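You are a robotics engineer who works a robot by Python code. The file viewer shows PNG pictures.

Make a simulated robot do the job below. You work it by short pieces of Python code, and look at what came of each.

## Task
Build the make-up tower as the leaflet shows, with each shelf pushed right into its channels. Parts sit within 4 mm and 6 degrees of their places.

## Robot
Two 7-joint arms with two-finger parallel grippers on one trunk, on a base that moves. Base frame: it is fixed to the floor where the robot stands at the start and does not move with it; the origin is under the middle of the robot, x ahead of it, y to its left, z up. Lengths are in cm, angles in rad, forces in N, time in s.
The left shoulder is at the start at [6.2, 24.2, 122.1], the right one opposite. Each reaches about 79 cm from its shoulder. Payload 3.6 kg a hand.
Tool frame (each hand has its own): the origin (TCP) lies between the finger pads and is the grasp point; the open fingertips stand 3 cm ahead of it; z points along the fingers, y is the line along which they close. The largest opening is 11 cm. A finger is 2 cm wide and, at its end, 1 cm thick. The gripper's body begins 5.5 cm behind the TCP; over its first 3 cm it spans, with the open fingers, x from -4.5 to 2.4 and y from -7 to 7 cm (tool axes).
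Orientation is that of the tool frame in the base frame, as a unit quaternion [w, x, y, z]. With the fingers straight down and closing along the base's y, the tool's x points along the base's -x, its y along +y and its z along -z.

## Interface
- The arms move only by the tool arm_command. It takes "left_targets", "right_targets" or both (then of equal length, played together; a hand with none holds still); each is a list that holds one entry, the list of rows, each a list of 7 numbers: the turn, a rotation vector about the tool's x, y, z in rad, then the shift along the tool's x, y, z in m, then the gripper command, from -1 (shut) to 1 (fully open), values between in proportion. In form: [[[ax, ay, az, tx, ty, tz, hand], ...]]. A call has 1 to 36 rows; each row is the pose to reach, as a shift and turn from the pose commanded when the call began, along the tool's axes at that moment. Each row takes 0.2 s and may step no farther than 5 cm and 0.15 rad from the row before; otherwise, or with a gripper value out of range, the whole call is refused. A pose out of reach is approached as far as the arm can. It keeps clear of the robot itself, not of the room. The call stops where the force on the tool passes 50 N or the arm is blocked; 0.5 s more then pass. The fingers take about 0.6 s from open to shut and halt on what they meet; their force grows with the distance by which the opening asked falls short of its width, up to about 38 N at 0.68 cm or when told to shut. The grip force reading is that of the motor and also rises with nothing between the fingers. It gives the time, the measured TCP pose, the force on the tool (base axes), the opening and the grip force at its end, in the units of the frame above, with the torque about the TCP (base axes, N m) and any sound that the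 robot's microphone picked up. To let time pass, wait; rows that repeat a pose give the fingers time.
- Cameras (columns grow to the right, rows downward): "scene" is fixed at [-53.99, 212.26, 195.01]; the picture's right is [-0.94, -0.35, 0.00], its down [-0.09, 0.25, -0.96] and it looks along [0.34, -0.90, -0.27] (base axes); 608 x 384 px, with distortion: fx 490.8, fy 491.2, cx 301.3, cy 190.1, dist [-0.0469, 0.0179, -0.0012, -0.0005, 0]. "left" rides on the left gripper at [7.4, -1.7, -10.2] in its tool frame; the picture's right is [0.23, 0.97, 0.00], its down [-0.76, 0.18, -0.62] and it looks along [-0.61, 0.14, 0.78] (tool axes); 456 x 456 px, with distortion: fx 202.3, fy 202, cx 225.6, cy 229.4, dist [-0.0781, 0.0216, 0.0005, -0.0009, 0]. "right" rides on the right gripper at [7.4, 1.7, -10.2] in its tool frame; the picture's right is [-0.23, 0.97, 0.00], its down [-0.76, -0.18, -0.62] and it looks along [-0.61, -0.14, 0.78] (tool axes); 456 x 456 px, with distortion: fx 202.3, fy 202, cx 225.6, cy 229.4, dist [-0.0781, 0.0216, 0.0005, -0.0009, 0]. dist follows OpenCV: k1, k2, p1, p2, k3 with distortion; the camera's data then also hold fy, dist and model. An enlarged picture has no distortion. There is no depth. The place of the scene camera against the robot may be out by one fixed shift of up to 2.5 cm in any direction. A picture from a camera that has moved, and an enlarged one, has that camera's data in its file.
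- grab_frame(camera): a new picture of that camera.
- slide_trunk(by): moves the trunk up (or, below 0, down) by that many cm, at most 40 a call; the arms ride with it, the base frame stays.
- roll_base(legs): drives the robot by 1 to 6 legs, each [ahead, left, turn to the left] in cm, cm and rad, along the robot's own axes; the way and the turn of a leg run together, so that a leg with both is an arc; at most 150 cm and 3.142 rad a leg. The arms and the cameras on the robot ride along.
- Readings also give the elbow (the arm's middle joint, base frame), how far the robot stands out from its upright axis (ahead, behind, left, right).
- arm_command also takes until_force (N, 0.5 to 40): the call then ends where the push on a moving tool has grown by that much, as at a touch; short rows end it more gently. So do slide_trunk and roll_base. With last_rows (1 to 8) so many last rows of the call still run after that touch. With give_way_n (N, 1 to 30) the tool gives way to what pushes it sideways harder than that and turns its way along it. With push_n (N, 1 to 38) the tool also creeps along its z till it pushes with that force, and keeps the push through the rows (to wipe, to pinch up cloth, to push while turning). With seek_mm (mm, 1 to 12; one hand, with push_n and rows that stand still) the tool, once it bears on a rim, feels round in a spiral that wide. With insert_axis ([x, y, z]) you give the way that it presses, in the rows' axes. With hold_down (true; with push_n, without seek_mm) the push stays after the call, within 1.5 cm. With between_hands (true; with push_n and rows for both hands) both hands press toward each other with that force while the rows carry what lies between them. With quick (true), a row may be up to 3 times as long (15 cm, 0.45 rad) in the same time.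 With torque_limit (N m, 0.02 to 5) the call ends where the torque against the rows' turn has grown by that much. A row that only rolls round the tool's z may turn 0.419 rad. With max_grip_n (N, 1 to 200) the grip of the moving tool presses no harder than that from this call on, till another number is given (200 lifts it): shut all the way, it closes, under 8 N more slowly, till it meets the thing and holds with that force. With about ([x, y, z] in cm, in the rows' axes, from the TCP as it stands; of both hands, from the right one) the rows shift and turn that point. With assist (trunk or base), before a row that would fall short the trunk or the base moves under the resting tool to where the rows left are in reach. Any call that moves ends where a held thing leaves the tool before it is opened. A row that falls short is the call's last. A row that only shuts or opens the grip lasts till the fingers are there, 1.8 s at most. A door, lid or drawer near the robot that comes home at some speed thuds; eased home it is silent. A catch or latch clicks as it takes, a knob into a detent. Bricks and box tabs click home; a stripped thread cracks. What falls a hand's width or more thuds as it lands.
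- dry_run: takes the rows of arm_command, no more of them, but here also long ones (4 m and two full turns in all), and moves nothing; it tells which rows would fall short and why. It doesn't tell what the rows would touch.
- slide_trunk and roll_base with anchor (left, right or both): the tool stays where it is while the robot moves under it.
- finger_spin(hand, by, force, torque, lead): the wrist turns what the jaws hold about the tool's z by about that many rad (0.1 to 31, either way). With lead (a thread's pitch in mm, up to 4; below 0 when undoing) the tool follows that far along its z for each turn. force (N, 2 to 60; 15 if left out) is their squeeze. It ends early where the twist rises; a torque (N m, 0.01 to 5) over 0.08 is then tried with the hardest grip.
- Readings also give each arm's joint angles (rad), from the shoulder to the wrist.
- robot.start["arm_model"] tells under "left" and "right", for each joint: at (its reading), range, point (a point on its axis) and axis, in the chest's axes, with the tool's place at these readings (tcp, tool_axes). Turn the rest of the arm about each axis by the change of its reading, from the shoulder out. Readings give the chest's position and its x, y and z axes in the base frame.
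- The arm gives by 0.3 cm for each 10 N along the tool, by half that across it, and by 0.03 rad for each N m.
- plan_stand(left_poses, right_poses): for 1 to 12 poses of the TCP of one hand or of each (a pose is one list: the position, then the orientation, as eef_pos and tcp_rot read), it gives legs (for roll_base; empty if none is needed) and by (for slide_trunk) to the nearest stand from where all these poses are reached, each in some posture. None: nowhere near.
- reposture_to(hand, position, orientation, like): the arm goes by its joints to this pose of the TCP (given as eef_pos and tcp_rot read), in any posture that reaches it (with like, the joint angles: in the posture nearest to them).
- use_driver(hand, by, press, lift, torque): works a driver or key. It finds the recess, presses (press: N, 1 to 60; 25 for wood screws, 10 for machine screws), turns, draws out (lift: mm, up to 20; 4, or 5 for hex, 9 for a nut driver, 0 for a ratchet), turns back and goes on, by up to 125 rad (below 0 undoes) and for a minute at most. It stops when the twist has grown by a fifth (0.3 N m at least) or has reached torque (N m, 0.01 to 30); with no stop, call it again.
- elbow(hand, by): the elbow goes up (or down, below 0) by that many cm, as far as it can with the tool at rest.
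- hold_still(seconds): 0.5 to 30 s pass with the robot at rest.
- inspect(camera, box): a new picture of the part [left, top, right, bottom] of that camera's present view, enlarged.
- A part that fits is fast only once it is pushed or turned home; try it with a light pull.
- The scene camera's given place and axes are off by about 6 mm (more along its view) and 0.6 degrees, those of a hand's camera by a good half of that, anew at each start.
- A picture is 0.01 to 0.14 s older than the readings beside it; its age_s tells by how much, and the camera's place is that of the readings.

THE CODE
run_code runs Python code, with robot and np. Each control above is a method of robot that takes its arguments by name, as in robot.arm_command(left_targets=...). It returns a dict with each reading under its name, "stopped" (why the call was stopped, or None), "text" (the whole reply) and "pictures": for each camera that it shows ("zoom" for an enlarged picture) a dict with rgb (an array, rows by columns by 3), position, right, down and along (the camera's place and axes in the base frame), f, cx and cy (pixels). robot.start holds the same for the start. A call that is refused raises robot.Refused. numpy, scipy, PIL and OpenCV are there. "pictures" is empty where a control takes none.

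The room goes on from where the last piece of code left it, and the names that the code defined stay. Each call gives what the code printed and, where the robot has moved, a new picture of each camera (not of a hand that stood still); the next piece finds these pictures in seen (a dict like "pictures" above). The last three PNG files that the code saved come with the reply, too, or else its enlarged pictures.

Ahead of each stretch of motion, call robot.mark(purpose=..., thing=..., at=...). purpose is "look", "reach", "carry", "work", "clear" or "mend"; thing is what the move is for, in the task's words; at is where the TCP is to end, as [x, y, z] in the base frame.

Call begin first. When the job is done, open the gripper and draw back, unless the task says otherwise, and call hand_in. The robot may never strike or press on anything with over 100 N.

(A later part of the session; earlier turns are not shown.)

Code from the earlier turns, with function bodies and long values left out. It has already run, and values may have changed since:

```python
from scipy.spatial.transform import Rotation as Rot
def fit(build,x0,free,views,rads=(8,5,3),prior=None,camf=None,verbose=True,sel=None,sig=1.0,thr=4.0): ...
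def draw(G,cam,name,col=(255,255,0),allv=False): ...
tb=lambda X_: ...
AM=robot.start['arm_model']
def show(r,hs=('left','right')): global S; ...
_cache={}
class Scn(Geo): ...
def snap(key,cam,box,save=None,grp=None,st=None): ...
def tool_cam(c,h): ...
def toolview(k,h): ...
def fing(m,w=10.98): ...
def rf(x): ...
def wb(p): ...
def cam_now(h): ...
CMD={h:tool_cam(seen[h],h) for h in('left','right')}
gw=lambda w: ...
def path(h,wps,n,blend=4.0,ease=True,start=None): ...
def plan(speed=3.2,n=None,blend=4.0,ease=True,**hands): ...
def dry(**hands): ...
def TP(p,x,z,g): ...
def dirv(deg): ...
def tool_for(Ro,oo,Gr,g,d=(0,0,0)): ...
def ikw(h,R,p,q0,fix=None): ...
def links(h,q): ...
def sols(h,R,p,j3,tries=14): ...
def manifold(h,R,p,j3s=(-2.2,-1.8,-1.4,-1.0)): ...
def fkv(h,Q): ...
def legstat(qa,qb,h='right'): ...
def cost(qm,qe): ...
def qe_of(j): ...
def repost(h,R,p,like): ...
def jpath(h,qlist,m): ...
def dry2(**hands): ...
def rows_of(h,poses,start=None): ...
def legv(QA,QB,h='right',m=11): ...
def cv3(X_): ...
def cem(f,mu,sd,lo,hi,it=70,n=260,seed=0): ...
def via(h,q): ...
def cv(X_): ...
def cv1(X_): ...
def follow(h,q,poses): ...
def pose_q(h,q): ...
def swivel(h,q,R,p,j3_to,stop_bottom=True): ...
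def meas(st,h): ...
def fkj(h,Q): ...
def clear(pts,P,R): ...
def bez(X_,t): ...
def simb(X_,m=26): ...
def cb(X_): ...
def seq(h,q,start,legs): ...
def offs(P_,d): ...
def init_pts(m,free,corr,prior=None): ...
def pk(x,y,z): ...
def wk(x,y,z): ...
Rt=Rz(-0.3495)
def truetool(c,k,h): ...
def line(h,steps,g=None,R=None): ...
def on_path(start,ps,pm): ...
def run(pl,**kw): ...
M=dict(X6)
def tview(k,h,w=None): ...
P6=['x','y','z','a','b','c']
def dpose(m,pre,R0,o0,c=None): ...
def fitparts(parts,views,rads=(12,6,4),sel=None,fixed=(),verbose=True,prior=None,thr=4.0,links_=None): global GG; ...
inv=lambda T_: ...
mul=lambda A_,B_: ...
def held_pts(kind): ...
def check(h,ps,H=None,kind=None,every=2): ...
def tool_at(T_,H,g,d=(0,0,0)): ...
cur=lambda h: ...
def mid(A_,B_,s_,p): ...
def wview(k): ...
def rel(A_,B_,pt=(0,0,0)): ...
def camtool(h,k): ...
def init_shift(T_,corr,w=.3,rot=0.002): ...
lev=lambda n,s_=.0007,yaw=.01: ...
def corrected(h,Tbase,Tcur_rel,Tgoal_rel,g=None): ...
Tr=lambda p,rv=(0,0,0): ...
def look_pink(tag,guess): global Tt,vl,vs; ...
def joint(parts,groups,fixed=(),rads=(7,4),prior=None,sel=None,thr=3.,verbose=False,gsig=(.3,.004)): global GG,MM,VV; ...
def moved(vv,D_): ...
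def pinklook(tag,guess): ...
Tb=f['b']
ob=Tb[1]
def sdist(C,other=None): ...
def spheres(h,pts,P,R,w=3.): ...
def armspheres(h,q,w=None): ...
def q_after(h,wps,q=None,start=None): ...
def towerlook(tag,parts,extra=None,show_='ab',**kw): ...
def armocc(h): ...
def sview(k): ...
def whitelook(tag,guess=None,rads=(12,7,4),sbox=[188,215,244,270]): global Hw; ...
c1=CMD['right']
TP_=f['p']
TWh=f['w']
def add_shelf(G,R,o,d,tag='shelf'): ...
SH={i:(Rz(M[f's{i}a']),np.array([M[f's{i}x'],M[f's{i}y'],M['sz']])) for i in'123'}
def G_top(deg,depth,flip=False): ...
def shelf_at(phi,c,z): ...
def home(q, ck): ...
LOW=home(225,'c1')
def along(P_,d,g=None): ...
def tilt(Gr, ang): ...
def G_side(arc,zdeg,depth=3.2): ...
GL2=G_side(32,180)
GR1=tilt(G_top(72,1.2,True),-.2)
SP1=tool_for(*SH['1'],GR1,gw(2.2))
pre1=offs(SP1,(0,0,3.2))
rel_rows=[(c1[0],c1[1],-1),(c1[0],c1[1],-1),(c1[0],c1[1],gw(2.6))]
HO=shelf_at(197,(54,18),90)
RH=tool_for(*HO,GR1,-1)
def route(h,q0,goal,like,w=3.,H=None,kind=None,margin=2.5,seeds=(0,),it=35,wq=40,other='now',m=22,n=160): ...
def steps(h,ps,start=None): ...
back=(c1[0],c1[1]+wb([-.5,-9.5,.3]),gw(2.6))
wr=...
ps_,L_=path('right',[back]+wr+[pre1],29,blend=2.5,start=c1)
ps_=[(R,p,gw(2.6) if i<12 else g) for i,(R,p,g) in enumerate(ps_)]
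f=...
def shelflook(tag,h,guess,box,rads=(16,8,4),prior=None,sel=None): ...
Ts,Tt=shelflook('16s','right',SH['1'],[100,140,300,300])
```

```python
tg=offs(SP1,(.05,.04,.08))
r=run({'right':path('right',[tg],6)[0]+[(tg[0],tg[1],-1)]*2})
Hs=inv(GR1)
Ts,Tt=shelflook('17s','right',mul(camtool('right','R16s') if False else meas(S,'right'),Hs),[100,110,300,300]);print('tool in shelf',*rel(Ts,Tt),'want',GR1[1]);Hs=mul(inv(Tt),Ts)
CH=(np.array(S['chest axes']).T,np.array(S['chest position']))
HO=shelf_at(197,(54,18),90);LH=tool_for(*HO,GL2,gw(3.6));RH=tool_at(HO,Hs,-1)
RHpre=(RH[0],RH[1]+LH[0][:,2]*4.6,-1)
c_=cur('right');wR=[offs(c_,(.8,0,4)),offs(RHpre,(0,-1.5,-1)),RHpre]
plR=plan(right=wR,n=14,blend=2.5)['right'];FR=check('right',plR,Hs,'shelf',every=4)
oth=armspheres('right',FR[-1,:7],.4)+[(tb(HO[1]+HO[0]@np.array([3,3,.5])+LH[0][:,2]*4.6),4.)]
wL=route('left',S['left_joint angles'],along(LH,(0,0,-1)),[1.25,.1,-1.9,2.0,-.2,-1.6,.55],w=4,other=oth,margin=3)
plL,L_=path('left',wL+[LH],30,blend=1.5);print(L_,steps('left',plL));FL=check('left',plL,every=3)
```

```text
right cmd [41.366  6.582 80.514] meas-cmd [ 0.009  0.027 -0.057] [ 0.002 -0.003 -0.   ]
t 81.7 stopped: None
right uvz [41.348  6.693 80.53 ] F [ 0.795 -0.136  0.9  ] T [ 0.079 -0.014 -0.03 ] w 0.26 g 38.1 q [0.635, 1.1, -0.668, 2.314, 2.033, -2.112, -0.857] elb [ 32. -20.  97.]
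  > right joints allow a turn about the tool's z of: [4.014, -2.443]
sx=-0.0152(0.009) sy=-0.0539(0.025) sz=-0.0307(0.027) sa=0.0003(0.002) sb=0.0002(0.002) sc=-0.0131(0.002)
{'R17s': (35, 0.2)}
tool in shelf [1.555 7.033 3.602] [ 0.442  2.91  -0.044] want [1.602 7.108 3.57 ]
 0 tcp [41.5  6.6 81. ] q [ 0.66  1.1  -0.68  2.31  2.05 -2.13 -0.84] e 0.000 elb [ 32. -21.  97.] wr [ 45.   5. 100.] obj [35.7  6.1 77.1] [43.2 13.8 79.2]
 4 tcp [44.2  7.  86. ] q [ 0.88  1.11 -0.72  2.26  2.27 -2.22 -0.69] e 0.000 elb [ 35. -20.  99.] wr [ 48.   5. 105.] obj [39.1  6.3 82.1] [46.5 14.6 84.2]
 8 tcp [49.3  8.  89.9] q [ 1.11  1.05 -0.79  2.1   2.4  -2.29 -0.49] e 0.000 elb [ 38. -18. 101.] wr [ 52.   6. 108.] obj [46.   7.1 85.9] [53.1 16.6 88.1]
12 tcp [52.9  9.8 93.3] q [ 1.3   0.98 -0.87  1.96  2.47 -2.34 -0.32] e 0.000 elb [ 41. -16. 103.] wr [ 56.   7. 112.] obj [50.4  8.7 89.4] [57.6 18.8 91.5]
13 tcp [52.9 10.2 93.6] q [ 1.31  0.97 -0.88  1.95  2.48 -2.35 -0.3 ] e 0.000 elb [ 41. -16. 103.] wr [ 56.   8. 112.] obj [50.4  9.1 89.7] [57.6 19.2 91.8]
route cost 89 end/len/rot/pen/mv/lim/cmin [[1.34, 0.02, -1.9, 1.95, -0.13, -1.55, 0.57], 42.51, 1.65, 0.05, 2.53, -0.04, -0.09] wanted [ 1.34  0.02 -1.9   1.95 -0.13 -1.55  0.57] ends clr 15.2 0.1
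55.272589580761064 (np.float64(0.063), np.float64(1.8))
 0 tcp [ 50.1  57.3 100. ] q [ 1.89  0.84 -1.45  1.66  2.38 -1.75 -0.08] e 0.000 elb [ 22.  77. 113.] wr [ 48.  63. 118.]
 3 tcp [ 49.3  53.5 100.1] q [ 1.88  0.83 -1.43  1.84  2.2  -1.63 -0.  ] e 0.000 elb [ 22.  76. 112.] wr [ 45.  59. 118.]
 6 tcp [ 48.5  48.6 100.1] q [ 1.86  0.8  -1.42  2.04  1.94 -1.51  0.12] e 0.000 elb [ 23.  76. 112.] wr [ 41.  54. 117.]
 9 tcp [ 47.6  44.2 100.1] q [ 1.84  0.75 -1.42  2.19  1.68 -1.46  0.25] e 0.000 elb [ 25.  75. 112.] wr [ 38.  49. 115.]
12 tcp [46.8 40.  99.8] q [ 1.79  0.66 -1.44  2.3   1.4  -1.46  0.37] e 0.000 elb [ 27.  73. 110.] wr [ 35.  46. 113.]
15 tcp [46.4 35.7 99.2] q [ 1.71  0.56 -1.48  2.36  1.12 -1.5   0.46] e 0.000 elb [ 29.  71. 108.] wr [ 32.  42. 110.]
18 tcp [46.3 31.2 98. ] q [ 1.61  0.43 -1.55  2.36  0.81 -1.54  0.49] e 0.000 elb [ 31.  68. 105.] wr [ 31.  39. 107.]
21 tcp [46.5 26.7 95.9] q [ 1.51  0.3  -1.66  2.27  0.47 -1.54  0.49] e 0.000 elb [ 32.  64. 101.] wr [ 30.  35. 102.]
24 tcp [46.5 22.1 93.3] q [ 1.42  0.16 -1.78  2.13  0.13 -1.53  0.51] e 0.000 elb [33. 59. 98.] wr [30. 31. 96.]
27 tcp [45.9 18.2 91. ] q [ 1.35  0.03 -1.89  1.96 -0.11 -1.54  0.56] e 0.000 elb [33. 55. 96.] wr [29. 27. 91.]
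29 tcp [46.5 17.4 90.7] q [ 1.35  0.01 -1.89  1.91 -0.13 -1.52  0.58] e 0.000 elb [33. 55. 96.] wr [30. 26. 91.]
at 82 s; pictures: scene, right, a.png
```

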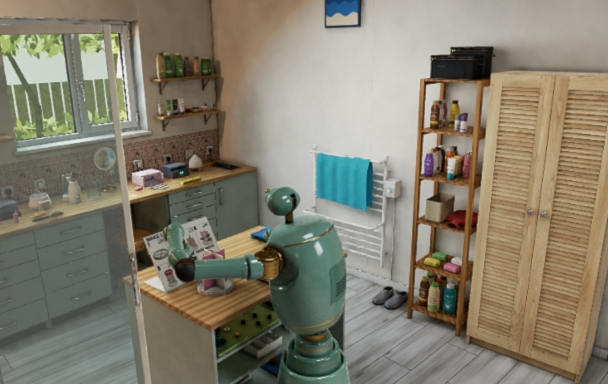

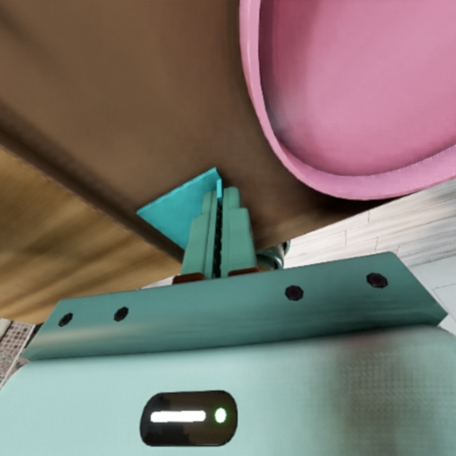

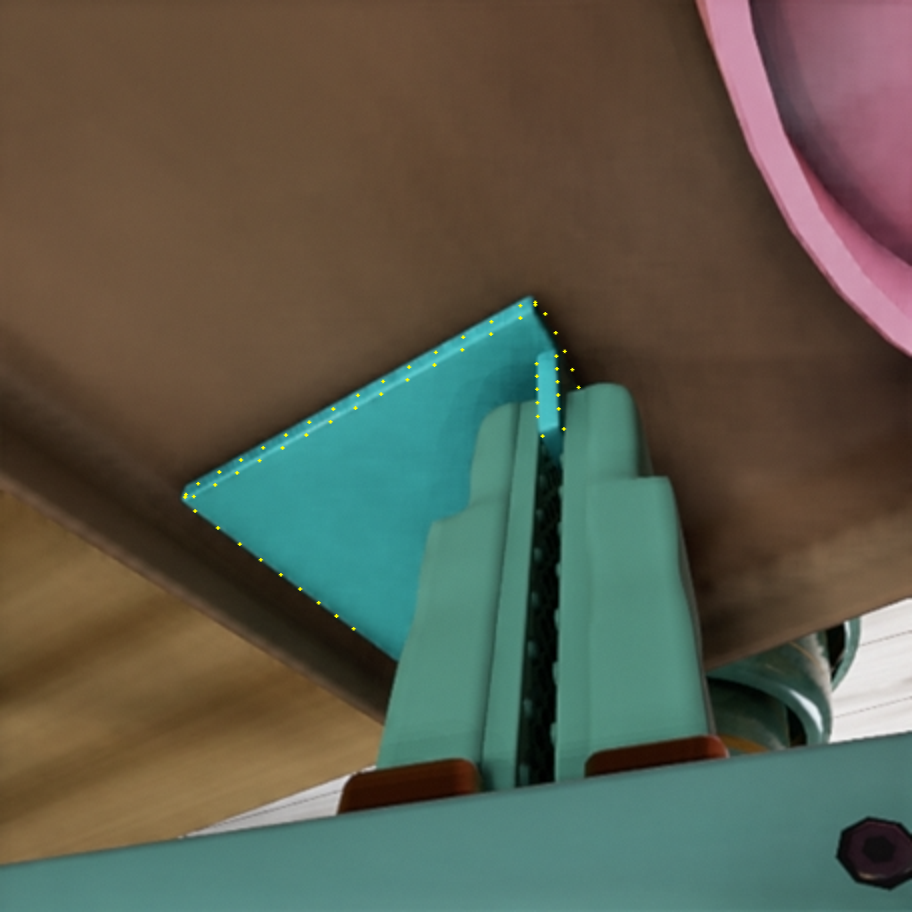

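```python
def pair_clear(FL,FR,wl=4,wr_=1):
    a=spheres('left',*fkj('left',FL[:,:7])[:3],wl);b=spheres('right',*fkj('right',FR[:,:7])[:3],wr_)
    return np.min([np.linalg.norm(c1_-c2_,axis=1)-r1-r2 for c1_,r1 in a for c2_,r2 in b],0)
plL,_=path('left',wL+[LH],24,blend=1.5);plR=path('right',wR,17,blend=2.5)[0];plR+=[plR[-1]]*7
plL=[(R,p,max(g,1-(i+1)*.2)) for i,(R,p,g) in enumerate(plL)]
FL=follow('left',S['left_joint angles'],plL);FR=follow('right',S['right_joint angles'],plR);print(pair_clear(FL,FR).round(1))
print(np.min([sdist(C)-r_ for C,r_ in spheres('left',*fkj('left',FL[:,:7])[:3],4)],0).round(1))
SLl=tool_for(*LOW,GL2,-1)
d=dry2(right=plR+[RH,RH,RH],left=plL+[LH,offs(SLl,(-3,-3,1)),SLl])
if d and 'every row' in d['text']:
    robot.mark(purpose='carry',thing='first shelf',at=[float(x) for x in RH[1]])
    r=run({'right':plR,'left':plL})
```

```text
[42.1 40.7 38.7 36.5 34.4 32.4 30.5 28.8 27.1 25.5 24.  22.4 20.6 18.7 16.9 14.6 12.7 11.2 10.   8.5  7.1  6.   5.2  4.7]
[14.5 13.4 11.7  9.8  8.2  6.8  5.6  4.7  4.   3.5  3.3  3.1  3.   2.8  2.7  2.8  3.3  3.   2.3  1.6  0.9  0.4  0.4  1. ]
every row is in reach
right cmd [52.932 10.222 93.602] meas-cmd [-0.108 -0.001 -0.123] [ 0.001  0.002 -0.003]
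left cmd [46.517 17.37  90.743] meas-cmd [-0.159  0.196  0.069] [-0.002 -0.01   0.004]
t 87.5 stopped: None
right uvz [52.834 10.252 93.55 ] F [ 0.034 -0.094 -0.2  ] T [-0.012 -0.026 -0.04 ] w 0.26 g 38.2 q [1.321, 0.97, -0.887, 1.963, 2.487, -2.344, -0.293] elb [ 41. -16. 103.]
left uvz [46.273 17.535 90.82 ] F [0.376 0.137 0.6  ] T [-0.009 -0.003  0.   ] w 3.59 g 0.1 q [1.351, 0.007, -1.894, 1.925, -0.131, -1.539, 0.572] elb [33. 55. 95.]
  > left joints allow a turn about the tool's z of: [4.363, -3.316]
  > right joints allow a turn about the tool's z of: [3.665, -3.142]
at 88 s; pictures: scene, right, left
```

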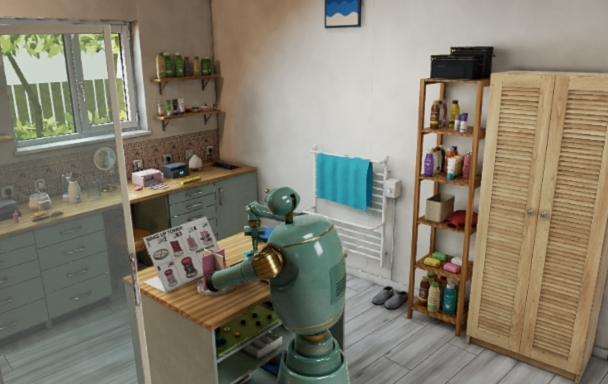

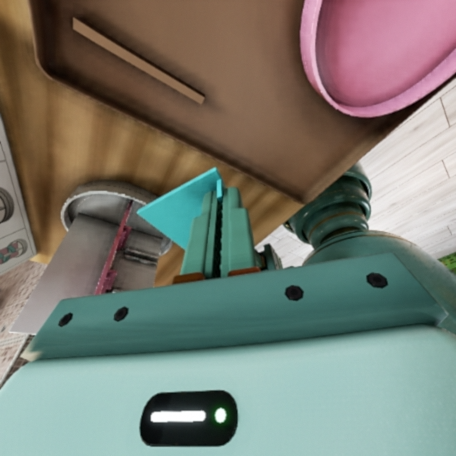

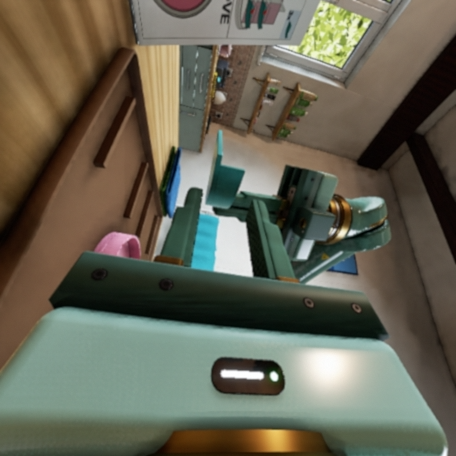

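```python
CH=(np.array(S['chest axes']).T,np.array(S['chest position']))
snap('L18','left',[170,115,285,230]);snap('R18','right',[100,130,260,290])
TL=camtool('left','L18');TR=camtool('right','R18');Ts=mul(TR,Hs)
vL={'L18':wview('L18')}
G=Scn().add('shelf',M,*Ts);draw(G,vL['L18'],'b.png')
f=joint({'s':('shelf',*Ts)},{'R':({'R18':wview('R18')},Ts[1]),'L':(vL,Ts[1])},rads=(22,12,6),gsig=(.15,.003),prior={'Lx':(0,.001),'Ly':(0,.001),'Lz':(0,.001),'La':(0,1e-4),'Lb':(0,1e-4),'Lc':(0,1e-4),**lev('s',.006,.006)},verbose=True)
print('left tool in shelf',*rel(f['s'],TL),'want',GL2[1]+[4.6,0,0],Rot.from_matrix(GL2[0]).as_rotvec())
draw(GG,VV['L18'],'a.png');draw(GG,VV['R18'],'c.png');
```

```text
sx=0.0038(0.010) sy=0.3286(0.022) sz=0.0130(0.003) sa=-0.0034(0.001) sb=0.0076(0.001) sc=0.0050(0.002) Rx=-0.0036(0.013) Ry=0.3305(0.031) Rz=0.0382(0.022) Ra=0.0001(0.003) Rb=0.0007(0.003) Rc=0.0039(0.002) Lx=0.0000(0.001) Ly=-0.0000(0.001) Lz=-0.0000(0.001) La=0.0000(0.000) Lb=-0.0000(0.000) Lc=-0.0000(0.000)
{'R18': (53, 0.5), 'L18': (77, 0.3)}
left tool in shelf [10.426  3.702  0.941] [ 1.191 -1.203 -1.206] want [10.576  3.733  0.743] [ 1.209 -1.209 -1.209]
at 88 s; pictures: b.png, a.png, c.png
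```

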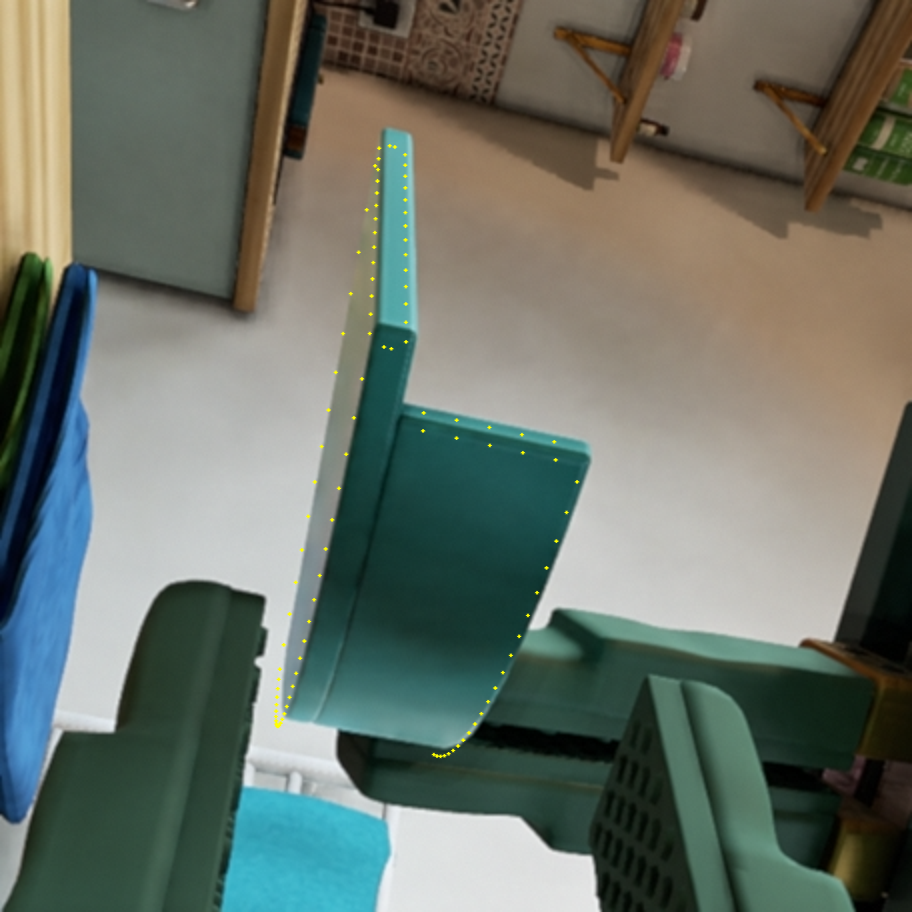

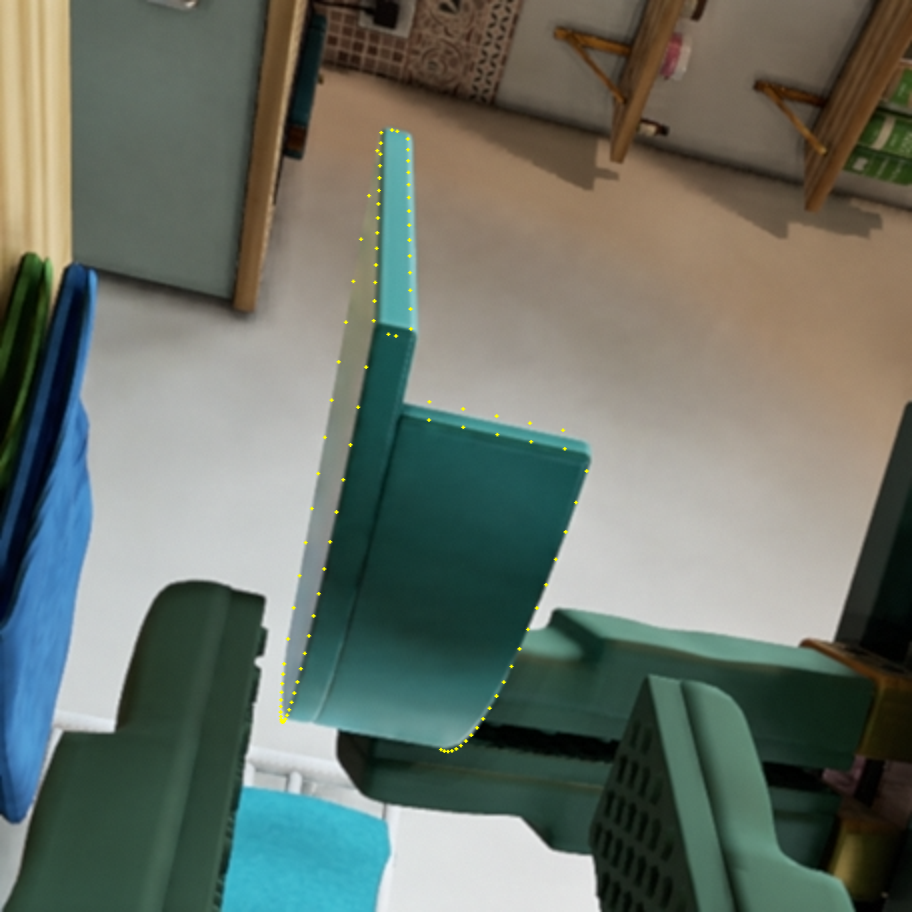

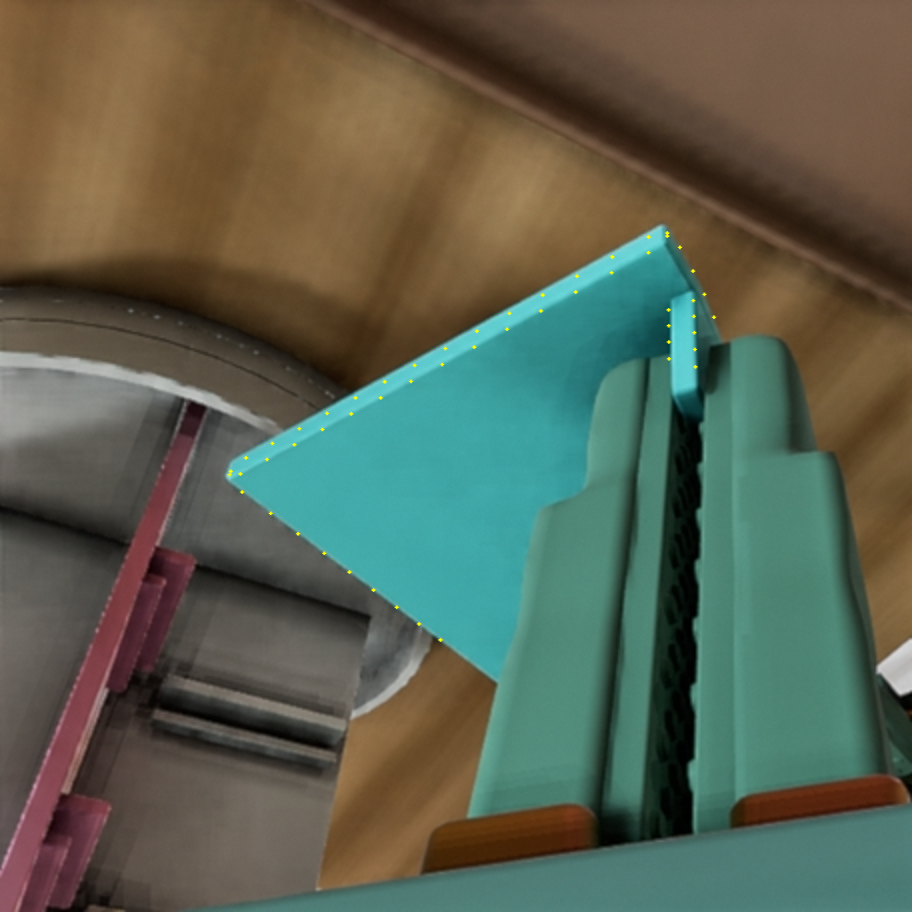

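```python
def dimfit(names,parts,views,sel=None,rads=(6,4)):
    m0=dict(M);m0.update({n+k:0. for n in parts for k in P6})
    def build(m):
        G=Scn()
        for n,(kind,R,o) in parts.items(): G.add(kind,m,*dpose(m,n,R,o),pre=n+':')
        return G
    return fit(build,m0,list(names)+[n+k for n in parts for k in P6],views,rads=rads,sel=sel,prior={n:(M[n],.05 if n!='sa' else .02) for n in names},thr=3.)
m_=dimfit(['sp','sh','sa','st'],{'q':('shelf',*f['s'])},{'L18':VV['L18']})
now=mul(inv(TL),f['s']);goal=inv(GL2)
g1=corrected('right',TL,now,(goal[0],goal[1]+[0,0,3.6]));g2=corrected('right',TL,now,goal)
robot.mark(purpose='carry',thing='first shelf',at=[float(x) for x in g2[1]])
r=run(plan(right=[g1,g2],n=8,blend=.5))
snap('L19','left',[150,70,310,250],'a.png');TL=camtool('left','L19')
v={'L19':tview('L19','left')};Hl=fitparts({'s':('shelf',*inv(GL2))},v,rads=(16,8,5),prior={**lev('s',.01,.01),'sz':(0,.2),'sx':(0,.2)})['s'];print(inv(Hl)[1],GL2[1]);draw(GG,v['L19'],'a.png');
```

```text
sp=0.3180(0.004) sh=1.8447(0.012) sa=0.1410(0.001) st=0.3317(0.050) qx=0.0385(0.032) qy=-0.0375(0.059) qz=-0.0172(0.006) qa=-0.0006(0.001) qb=0.0013(0.001) qc=-0.0076(0.001)
{'L18': (77, 0.17)}
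right cmd [48.968 12.326 93.852] meas-cmd [-0.144 -0.129 -0.115] [0.002 0.002 0.004]
t 89.6 stopped: None
right uvz [48.842 12.267 93.73 ] F [ 0.667 -1.247  0.3  ] T [-0.021 -0.029  0.02 ] w 0.26 g 38.3 q [1.326, 0.974, -0.911, 2.128, 2.466, -2.279, -0.183] elb [ 41. -15. 103.]
  > right joints allow a turn about the tool's z of: [3.491, -3.142]
sx=-0.0155(0.013) sy=-0.0033(0.004) sz=0.1016(0.023) sa=-0.0009(0.001) sb=0.0075(0.002) sc=0.0086(0.001)
{'L19': (84, 0.53)}
[6.082 3.688 0.755] [5.976 3.733 0.743]
at 90 s; pictures: scene, right, a.png
```

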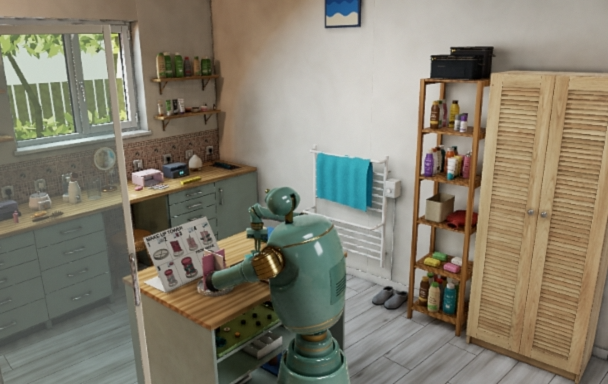

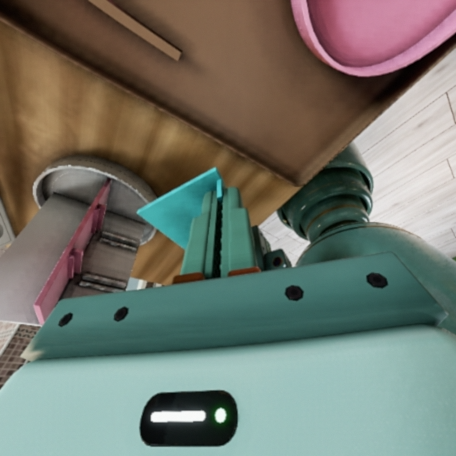

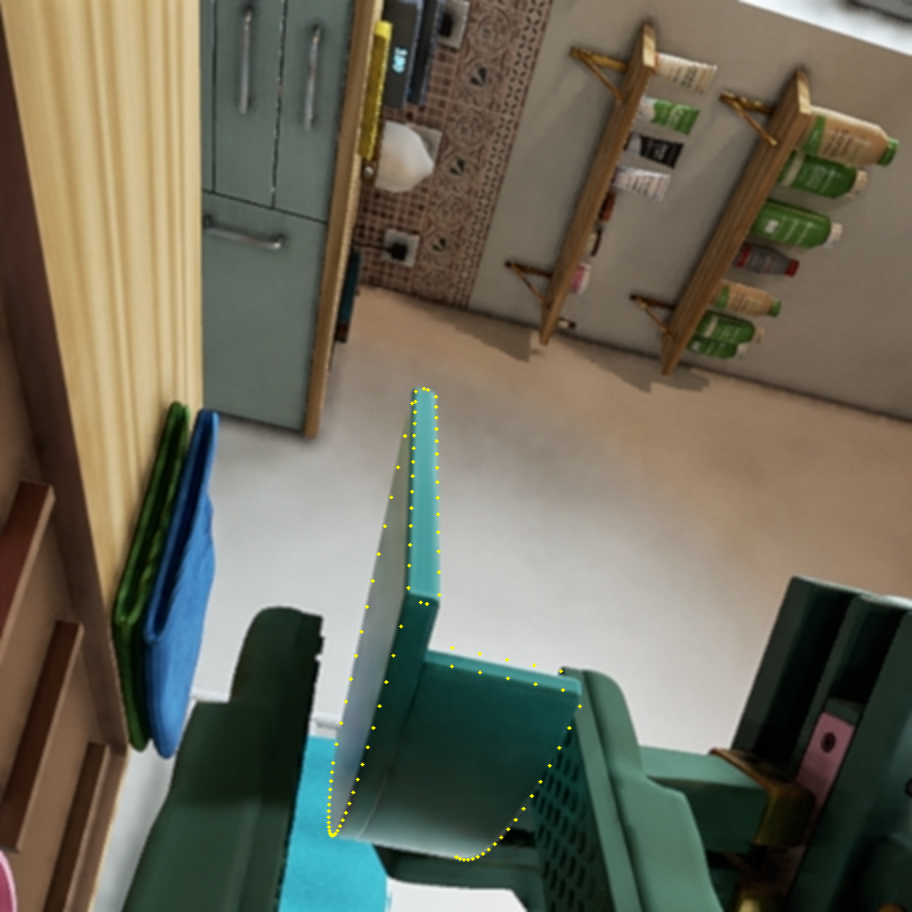

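```python
M.update(sa=.141,sp=.32,sh=1.84);_cache.clear()
robot.mark(purpose='reach',thing='first shelf',at=[float(x) for x in CMD['left'][1]])
r=run({'left':line('left',[(0,0,0)]*2,g=-1)});print(Rt.T@np.array(r['right_wrist_force']),r['right_torque'])
if 2.0<r['left_gripper_width']<2.3:
    c_=cur('right');robot.mark(purpose='clear',thing='first shelf',at=[float(x) for x in c_[1]+[0,0,3.5]])
    up_=along(c_,(0,0,-3.6),gw(1.6))
    r=run({'right':[(c_[0],c_[1],gw(1.6))]*2+path('right',[up_],4)[0][:0]+[(R,p,gw(1.6)) for R,p,g in path('right',[up_],5)[0]]})
snap('L20','left',[170,110,290,240]);v={'L20':tview('L20','left')}
Hl=fitparts({'s':('shelf',*Hl)},v,rads=(10,6,4),prior={**lev('s',.02,.02),'sz':(0,.05),'sx':(0,.05)})['s'];print(inv(Hl)[1],rel(inv(GL2),Hl)[1]);draw(GG,v['L20'],'a.png');
```

```text
left cmd [46.517 17.37  90.743] meas-cmd [-0.169  0.189  0.076] [ 0.002 -0.007  0.004]
t 90.5 stopped: None
left uvz [46.304 17.568 90.82 ] F [ 0.025  0.222 -0.1  ] T [0.034 0.023 0.06 ] w 2.12 g 37.8 q [1.351, 0.007, -1.892, 1.927, -0.127, -1.539, 0.571] elb [33. 55. 96.]
  > left joints allow a turn about the tool's z of: [4.363, -3.316]
[-0.213 -0.291  1.8  ] [0.05, -0.03, 0.02]
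right cmd [49.407 11.808 97.387] meas-cmd [-0.072  0.013 -0.213] [-0.002 -0.003  0.005]
t 92.6 stopped: None
right uvz [49.249 11.851 97.16 ] F [-0.034  0.094  0.3  ] T [ 0.029 -0.021  0.07 ] w 1.61 g 0.0 q [1.466, 0.99, -0.955, 2.098, 2.594, -2.328, -0.147] elb [ 41. -16. 106.]
  > right joints allow a turn about the tool's z of: [3.84, -3.142]
sx=-0.0296(0.009) sy=0.0161(0.006) sz=-0.0041(0.022) sa=-0.0005(0.001) sb=-0.0020(0.002) sc=-0.0069(0.002)
{'L20': (52, 0.25)}
[6.076 3.67  0.735] [-0.002  0.001  0.005]
at 93 s; pictures: scene, right, left, a.png
```

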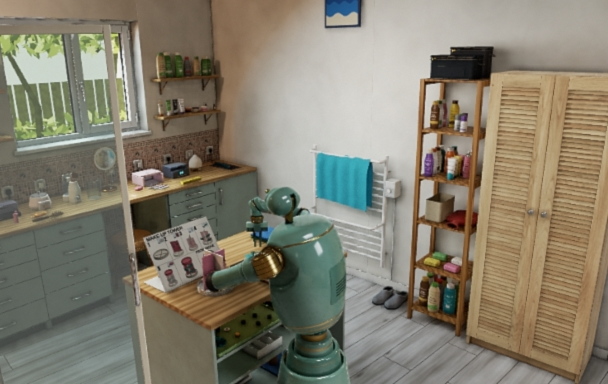

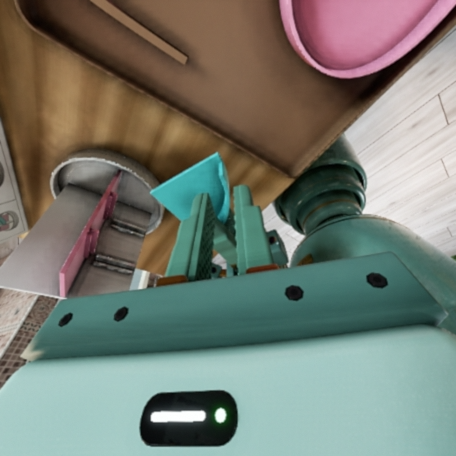

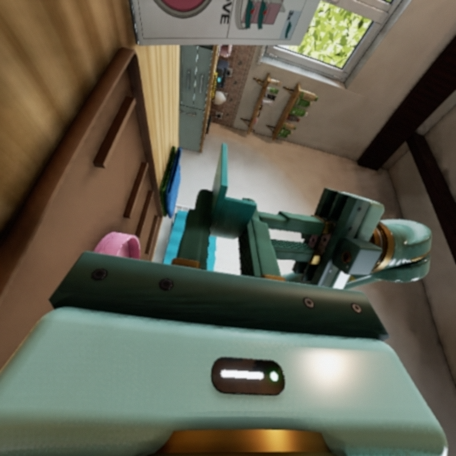

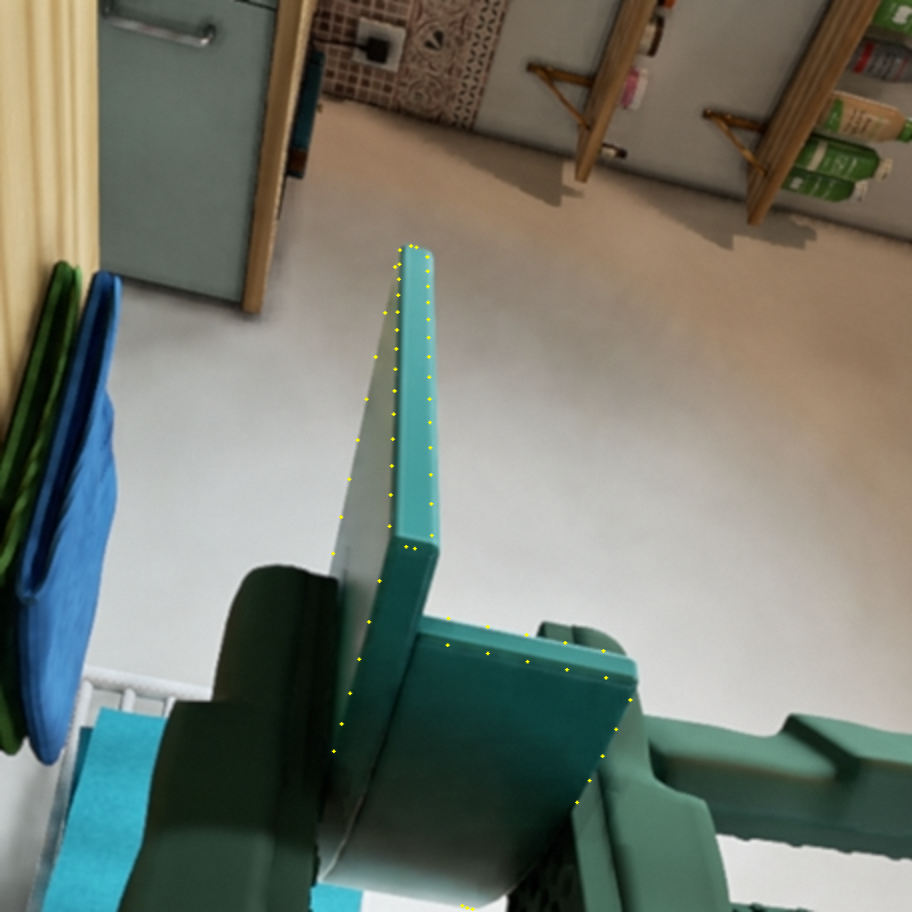

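```python
CH=(np.array(S['chest axes']).T,np.array(S['chest position']))
Hl=(Hl[0],Hl[1]+[0,.03,0])
LOW=home(225,'c1');print(tb(LOW[1]))
def shelf_off(Hm,d,dz): return (Hm[0],Hm[1]+Hm[0]@np.array([d/2**.5,d/2**.5,dz]))
w_=[tool_at(shelf_off(LOW,7,2.5),Hl,-1,(1.5,-1,0)),tool_at(shelf_off(LOW,3.6,.2),Hl,-1),tool_at(shelf_off(LOW,2.0,.15),Hl,-1)]
pl=plan(left=w_,speed=2.4,blend=2);FL=check('left',pl['left'],Hl,'shelf',every=2)
print(pair_clear(FL,np.tile(S['right_joint angles'],(len(FL),1)),2.2,1.6).round(1))
d=dry2(left=pl['left']+[tool_at(LOW,Hl,-1)])
```

```text
[58.237 34.154 82.937]
 0 tcp [46.6 17.7 90.5] q [ 1.34  0.   -1.89  1.92 -0.12 -1.55  0.57] e 0.000 elb [33. 55. 95.] wr [30. 26. 91.] obj [46.6 11.5 89.5] [53.7 21.6 91.6]
 2 tcp [47.1 19.2 89.5] q [ 1.27  0.01 -1.87  1.89 -0.12 -1.65  0.58] e 0.000 elb [32. 55. 94.] wr [29. 26. 90.] obj [47.  13.5 88.5] [54.1 23.2 90.6]
 4 tcp [47.7 21.2 88.2] q [ 1.19  0.01 -1.83  1.85 -0.12 -1.76  0.59] e 0.000 elb [30. 54. 91.] wr [29. 25. 88.] obj [47.1 16.2 87.2] [54.4 25.1 89.3]
 6 tcp [48.3 23.3 87. ] q [ 1.11  0.01 -1.79  1.8  -0.13 -1.86  0.62] e 0.000 elb [29. 54. 90.] wr [29. 25. 87.] obj [47.2 18.9 85.9] [54.7 27.  88.1]
 8 tcp [49.1 25.9 85.2] q [ 1.07  0.05 -1.78  1.77 -0.16 -1.9   0.66] e 0.000 elb [28. 55. 89.] wr [30. 26. 85.] obj [47.7 22.1 84.2] [55.2 29.6 86.3]
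10 tcp [50.3 28.6 83.8] q [ 1.09  0.12 -1.8   1.76 -0.18 -1.84  0.7 ] e 0.000 elb [28. 57. 89.] wr [31. 29. 84.] obj [48.9 24.8 82.8] [56.4 32.3 84.9]
11 tcp [50.8 29.1 83.8] q [ 1.11  0.13 -1.8   1.76 -0.18 -1.83  0.7 ] e 0.000 elb [28. 57. 89.] wr [32. 29. 84.] obj [49.3 25.2 82.8] [56.8 32.7 84.9]
[ 2.4  3.1  4.2  5.4  6.7  8.   9.3 10.7 12.2 13.6 14.3 14.5]
every row is in reach
at 93 s; pictures: scene
```

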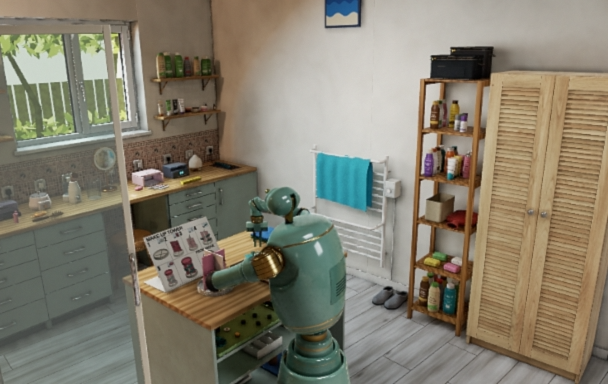

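```python
robot.mark(purpose='carry',thing='first shelf',at=[float(x) for x in tool_at(LOW,Hl,-1)[1]])
r=run(pl)
snap('L21a','left',[170,110,290,240],'a.png');snap('L21b','left',[90,40,400,300],'b.png');snap('R21','right',[40,140,190,290],'c.png');
```

```text
left cmd [50.755 29.058 83.794] meas-cmd [0.066 0.126 0.173] [ 0.001 -0.005  0.001]
t 95.2 stopped: None
left uvz [50.792 29.113 83.9  ] F [0.529 0.299 0.4  ] T [-0.019 -0.007  0.01 ] w 2.12 g 38.0 q [1.101, 0.133, -1.791, 1.768, -0.19, -1.827, 0.696] elb [28. 57. 89.]
  > left joints allow a turn about the tool's z of: [4.887, -3.142]
at 95 s; pictures: scene, left, a.png, b.png, c.png
```

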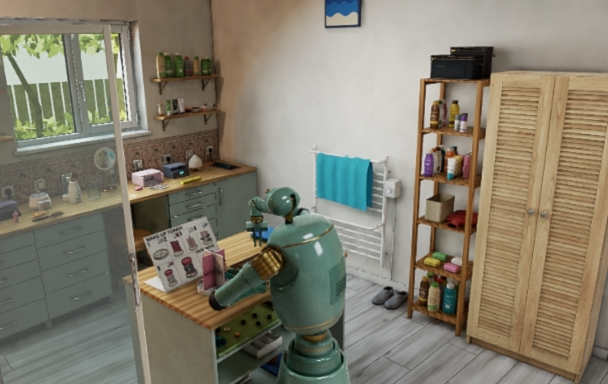

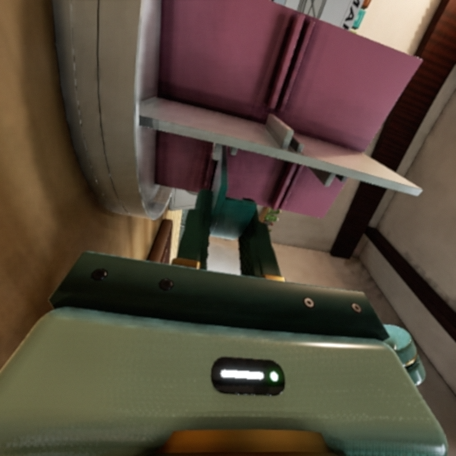

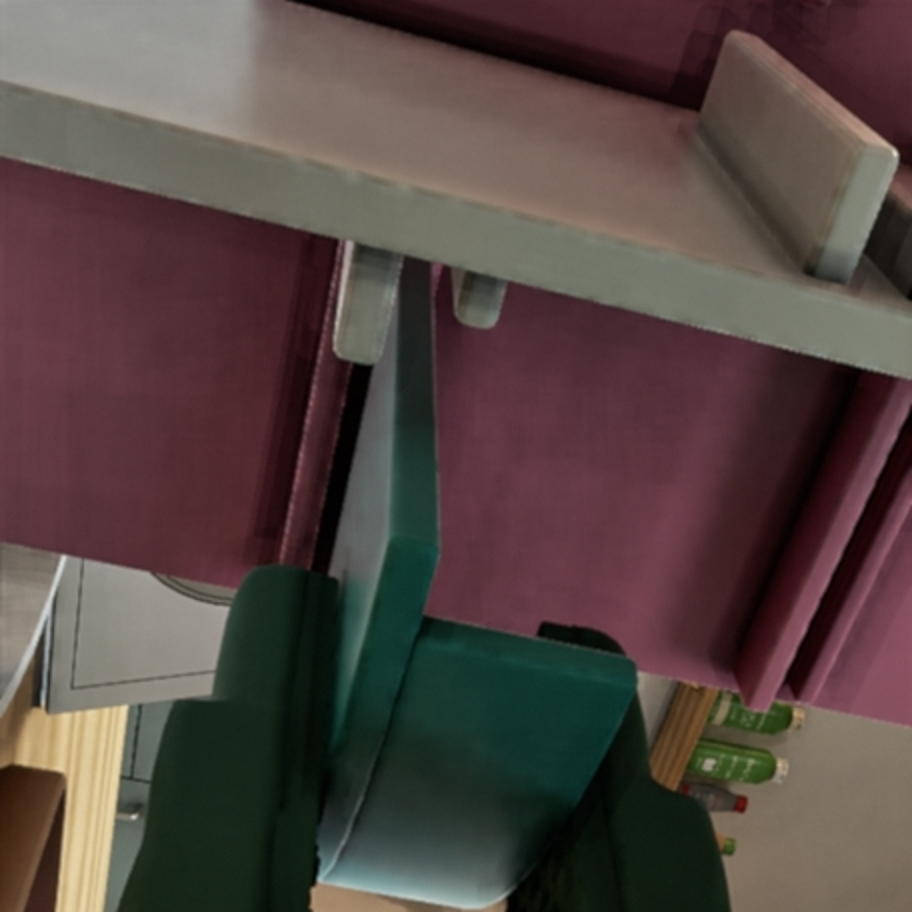

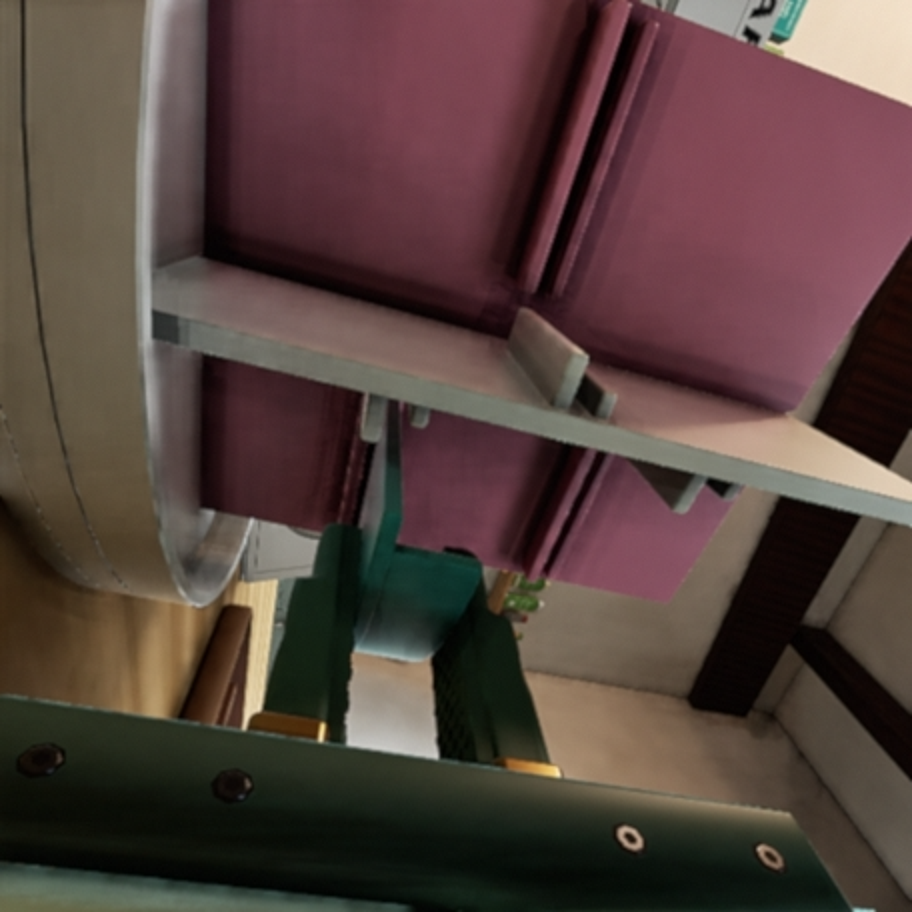

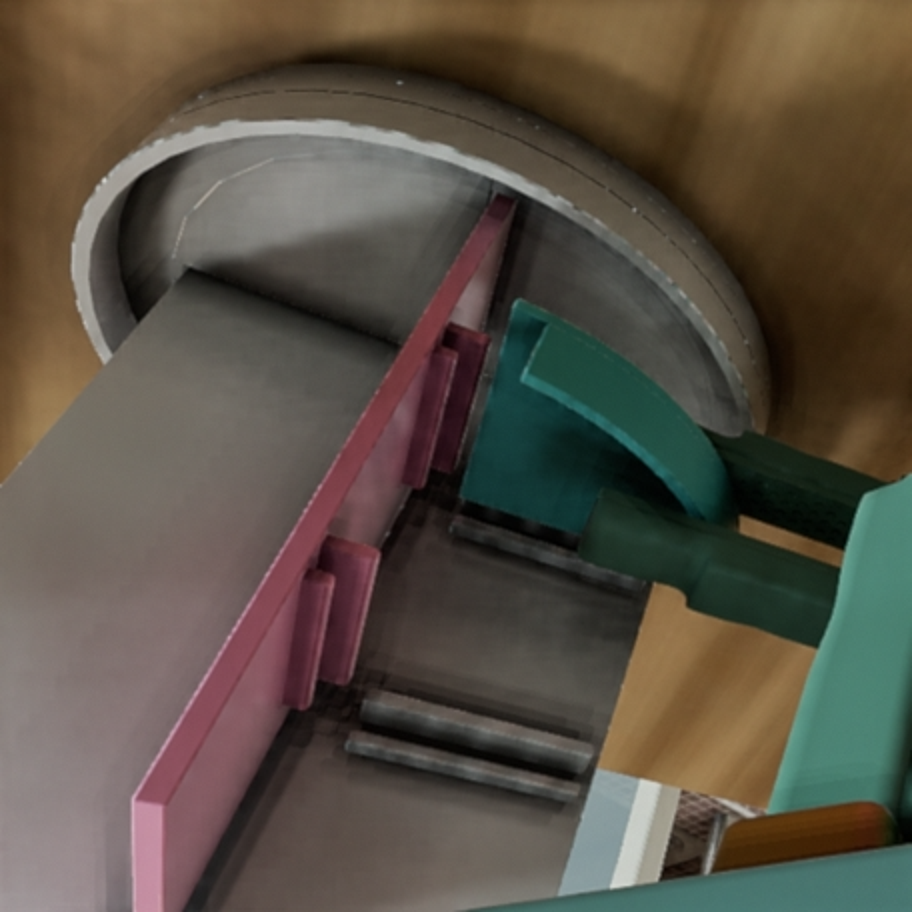

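```python
TP_=f16p=None
f=None
TP_=mul(Tb,Tr([-.014,-.066,-.771],[-.002,.002,0]));TWh=mul(Tb,Tr([-.013,-.03,-.765],[.001,0,-.005]))
TOW={'p':('pink',*TP_),'w':('white',*TWh),'b':('base',*Tb)}
notbur=lambda k,t,P:~(~np.char.startswith(t,'b:')&(P[:,2]<77.6))
def camfix(vv,rads=(20,12,6),parts=None,extra={},gsig=(.25,.004)):
    """register one camera group to the known tower"""
    pp=dict(parts or TOW);pp.update(extra)
    joint(pp,{'C':(vv,ob+[0,0,8])},fixed=tuple(pp),rads=rads,gsig=gsig,sel=lambda k,t,P:notbur(k,t,P)&~np.isin(np.char.partition(t,':')[:,0],list(extra)))
    m=MM;dR=Rot.from_rotvec([m['C'+x] for x in'abc']).as_matrix();piv=ob+[0,0,8];d=np.array([m['C'+x] for x in'xyz'])
    print('cam shift',tb(d),Rot.from_matrix(dR).as_rotvec());return (dR,piv+d-dR@piv)
TL=camtool('left','L21a');Ts=mul(TL,Hl)
vL={k:wview(k) for k in('L21a','L21b')};vR={'R21':wview('R21')}
DL=camfix({'L21b':vL['L21b']},extra={'s':('shelf',*Ts)});DR=camfix(vR,extra={'s':('shelf',*Ts)})
def shelfjoint(Ts,groups,Hm,rads=(8,5),pr={},others={}):
    f=joint({**TOW,**others,'s':('shelf',*Ts)},{g:(v,ob+[0,0,8]) for g,v in groups.items()},fixed=tuple(TOW)+tuple(others),rads=rads,gsig=(.1,.003),sel=notbur,prior={**lev('s',.01,.01),'sx':(0,.15),'sy':(0,.15),'sz':(0,.15),**pr})
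    p,rv=rel(Hm,f['s']);T_=mul(inv(Hm),f['s']);print('shelf vs home',p,rv,'heights of apex, x tab, y tab, middle:',[round(float((T_[0]@q+T_[1])[2]),3) for q in np.array([[0,0,0],[7,0,0],[0,7,0],[5,5,0]])]);return f['s']
Ts=shelfjoint(mul(DL,Ts),{'L':moved(vL,DL),'R':moved(vR,DR)},LOW)
for k,n in(('L21a','a.png'),('L21b','b.png'),('R21','c.png')): draw(GG,VV[k],n)
```

```text
cam shift [ 0.036 -0.105 -0.117] [-0.  0.  0.]
cam shift [-0.135 -0.034  0.031] [0.001 0.002 0.002]
shelf vs home [1.301 1.263 0.293] [-0.006  0.008  0.004] heights of apex, x tab, y tab, middle: [0.293, 0.237, 0.254, 0.225]
at 95 s; pictures: a.png, b.png, c.png
```

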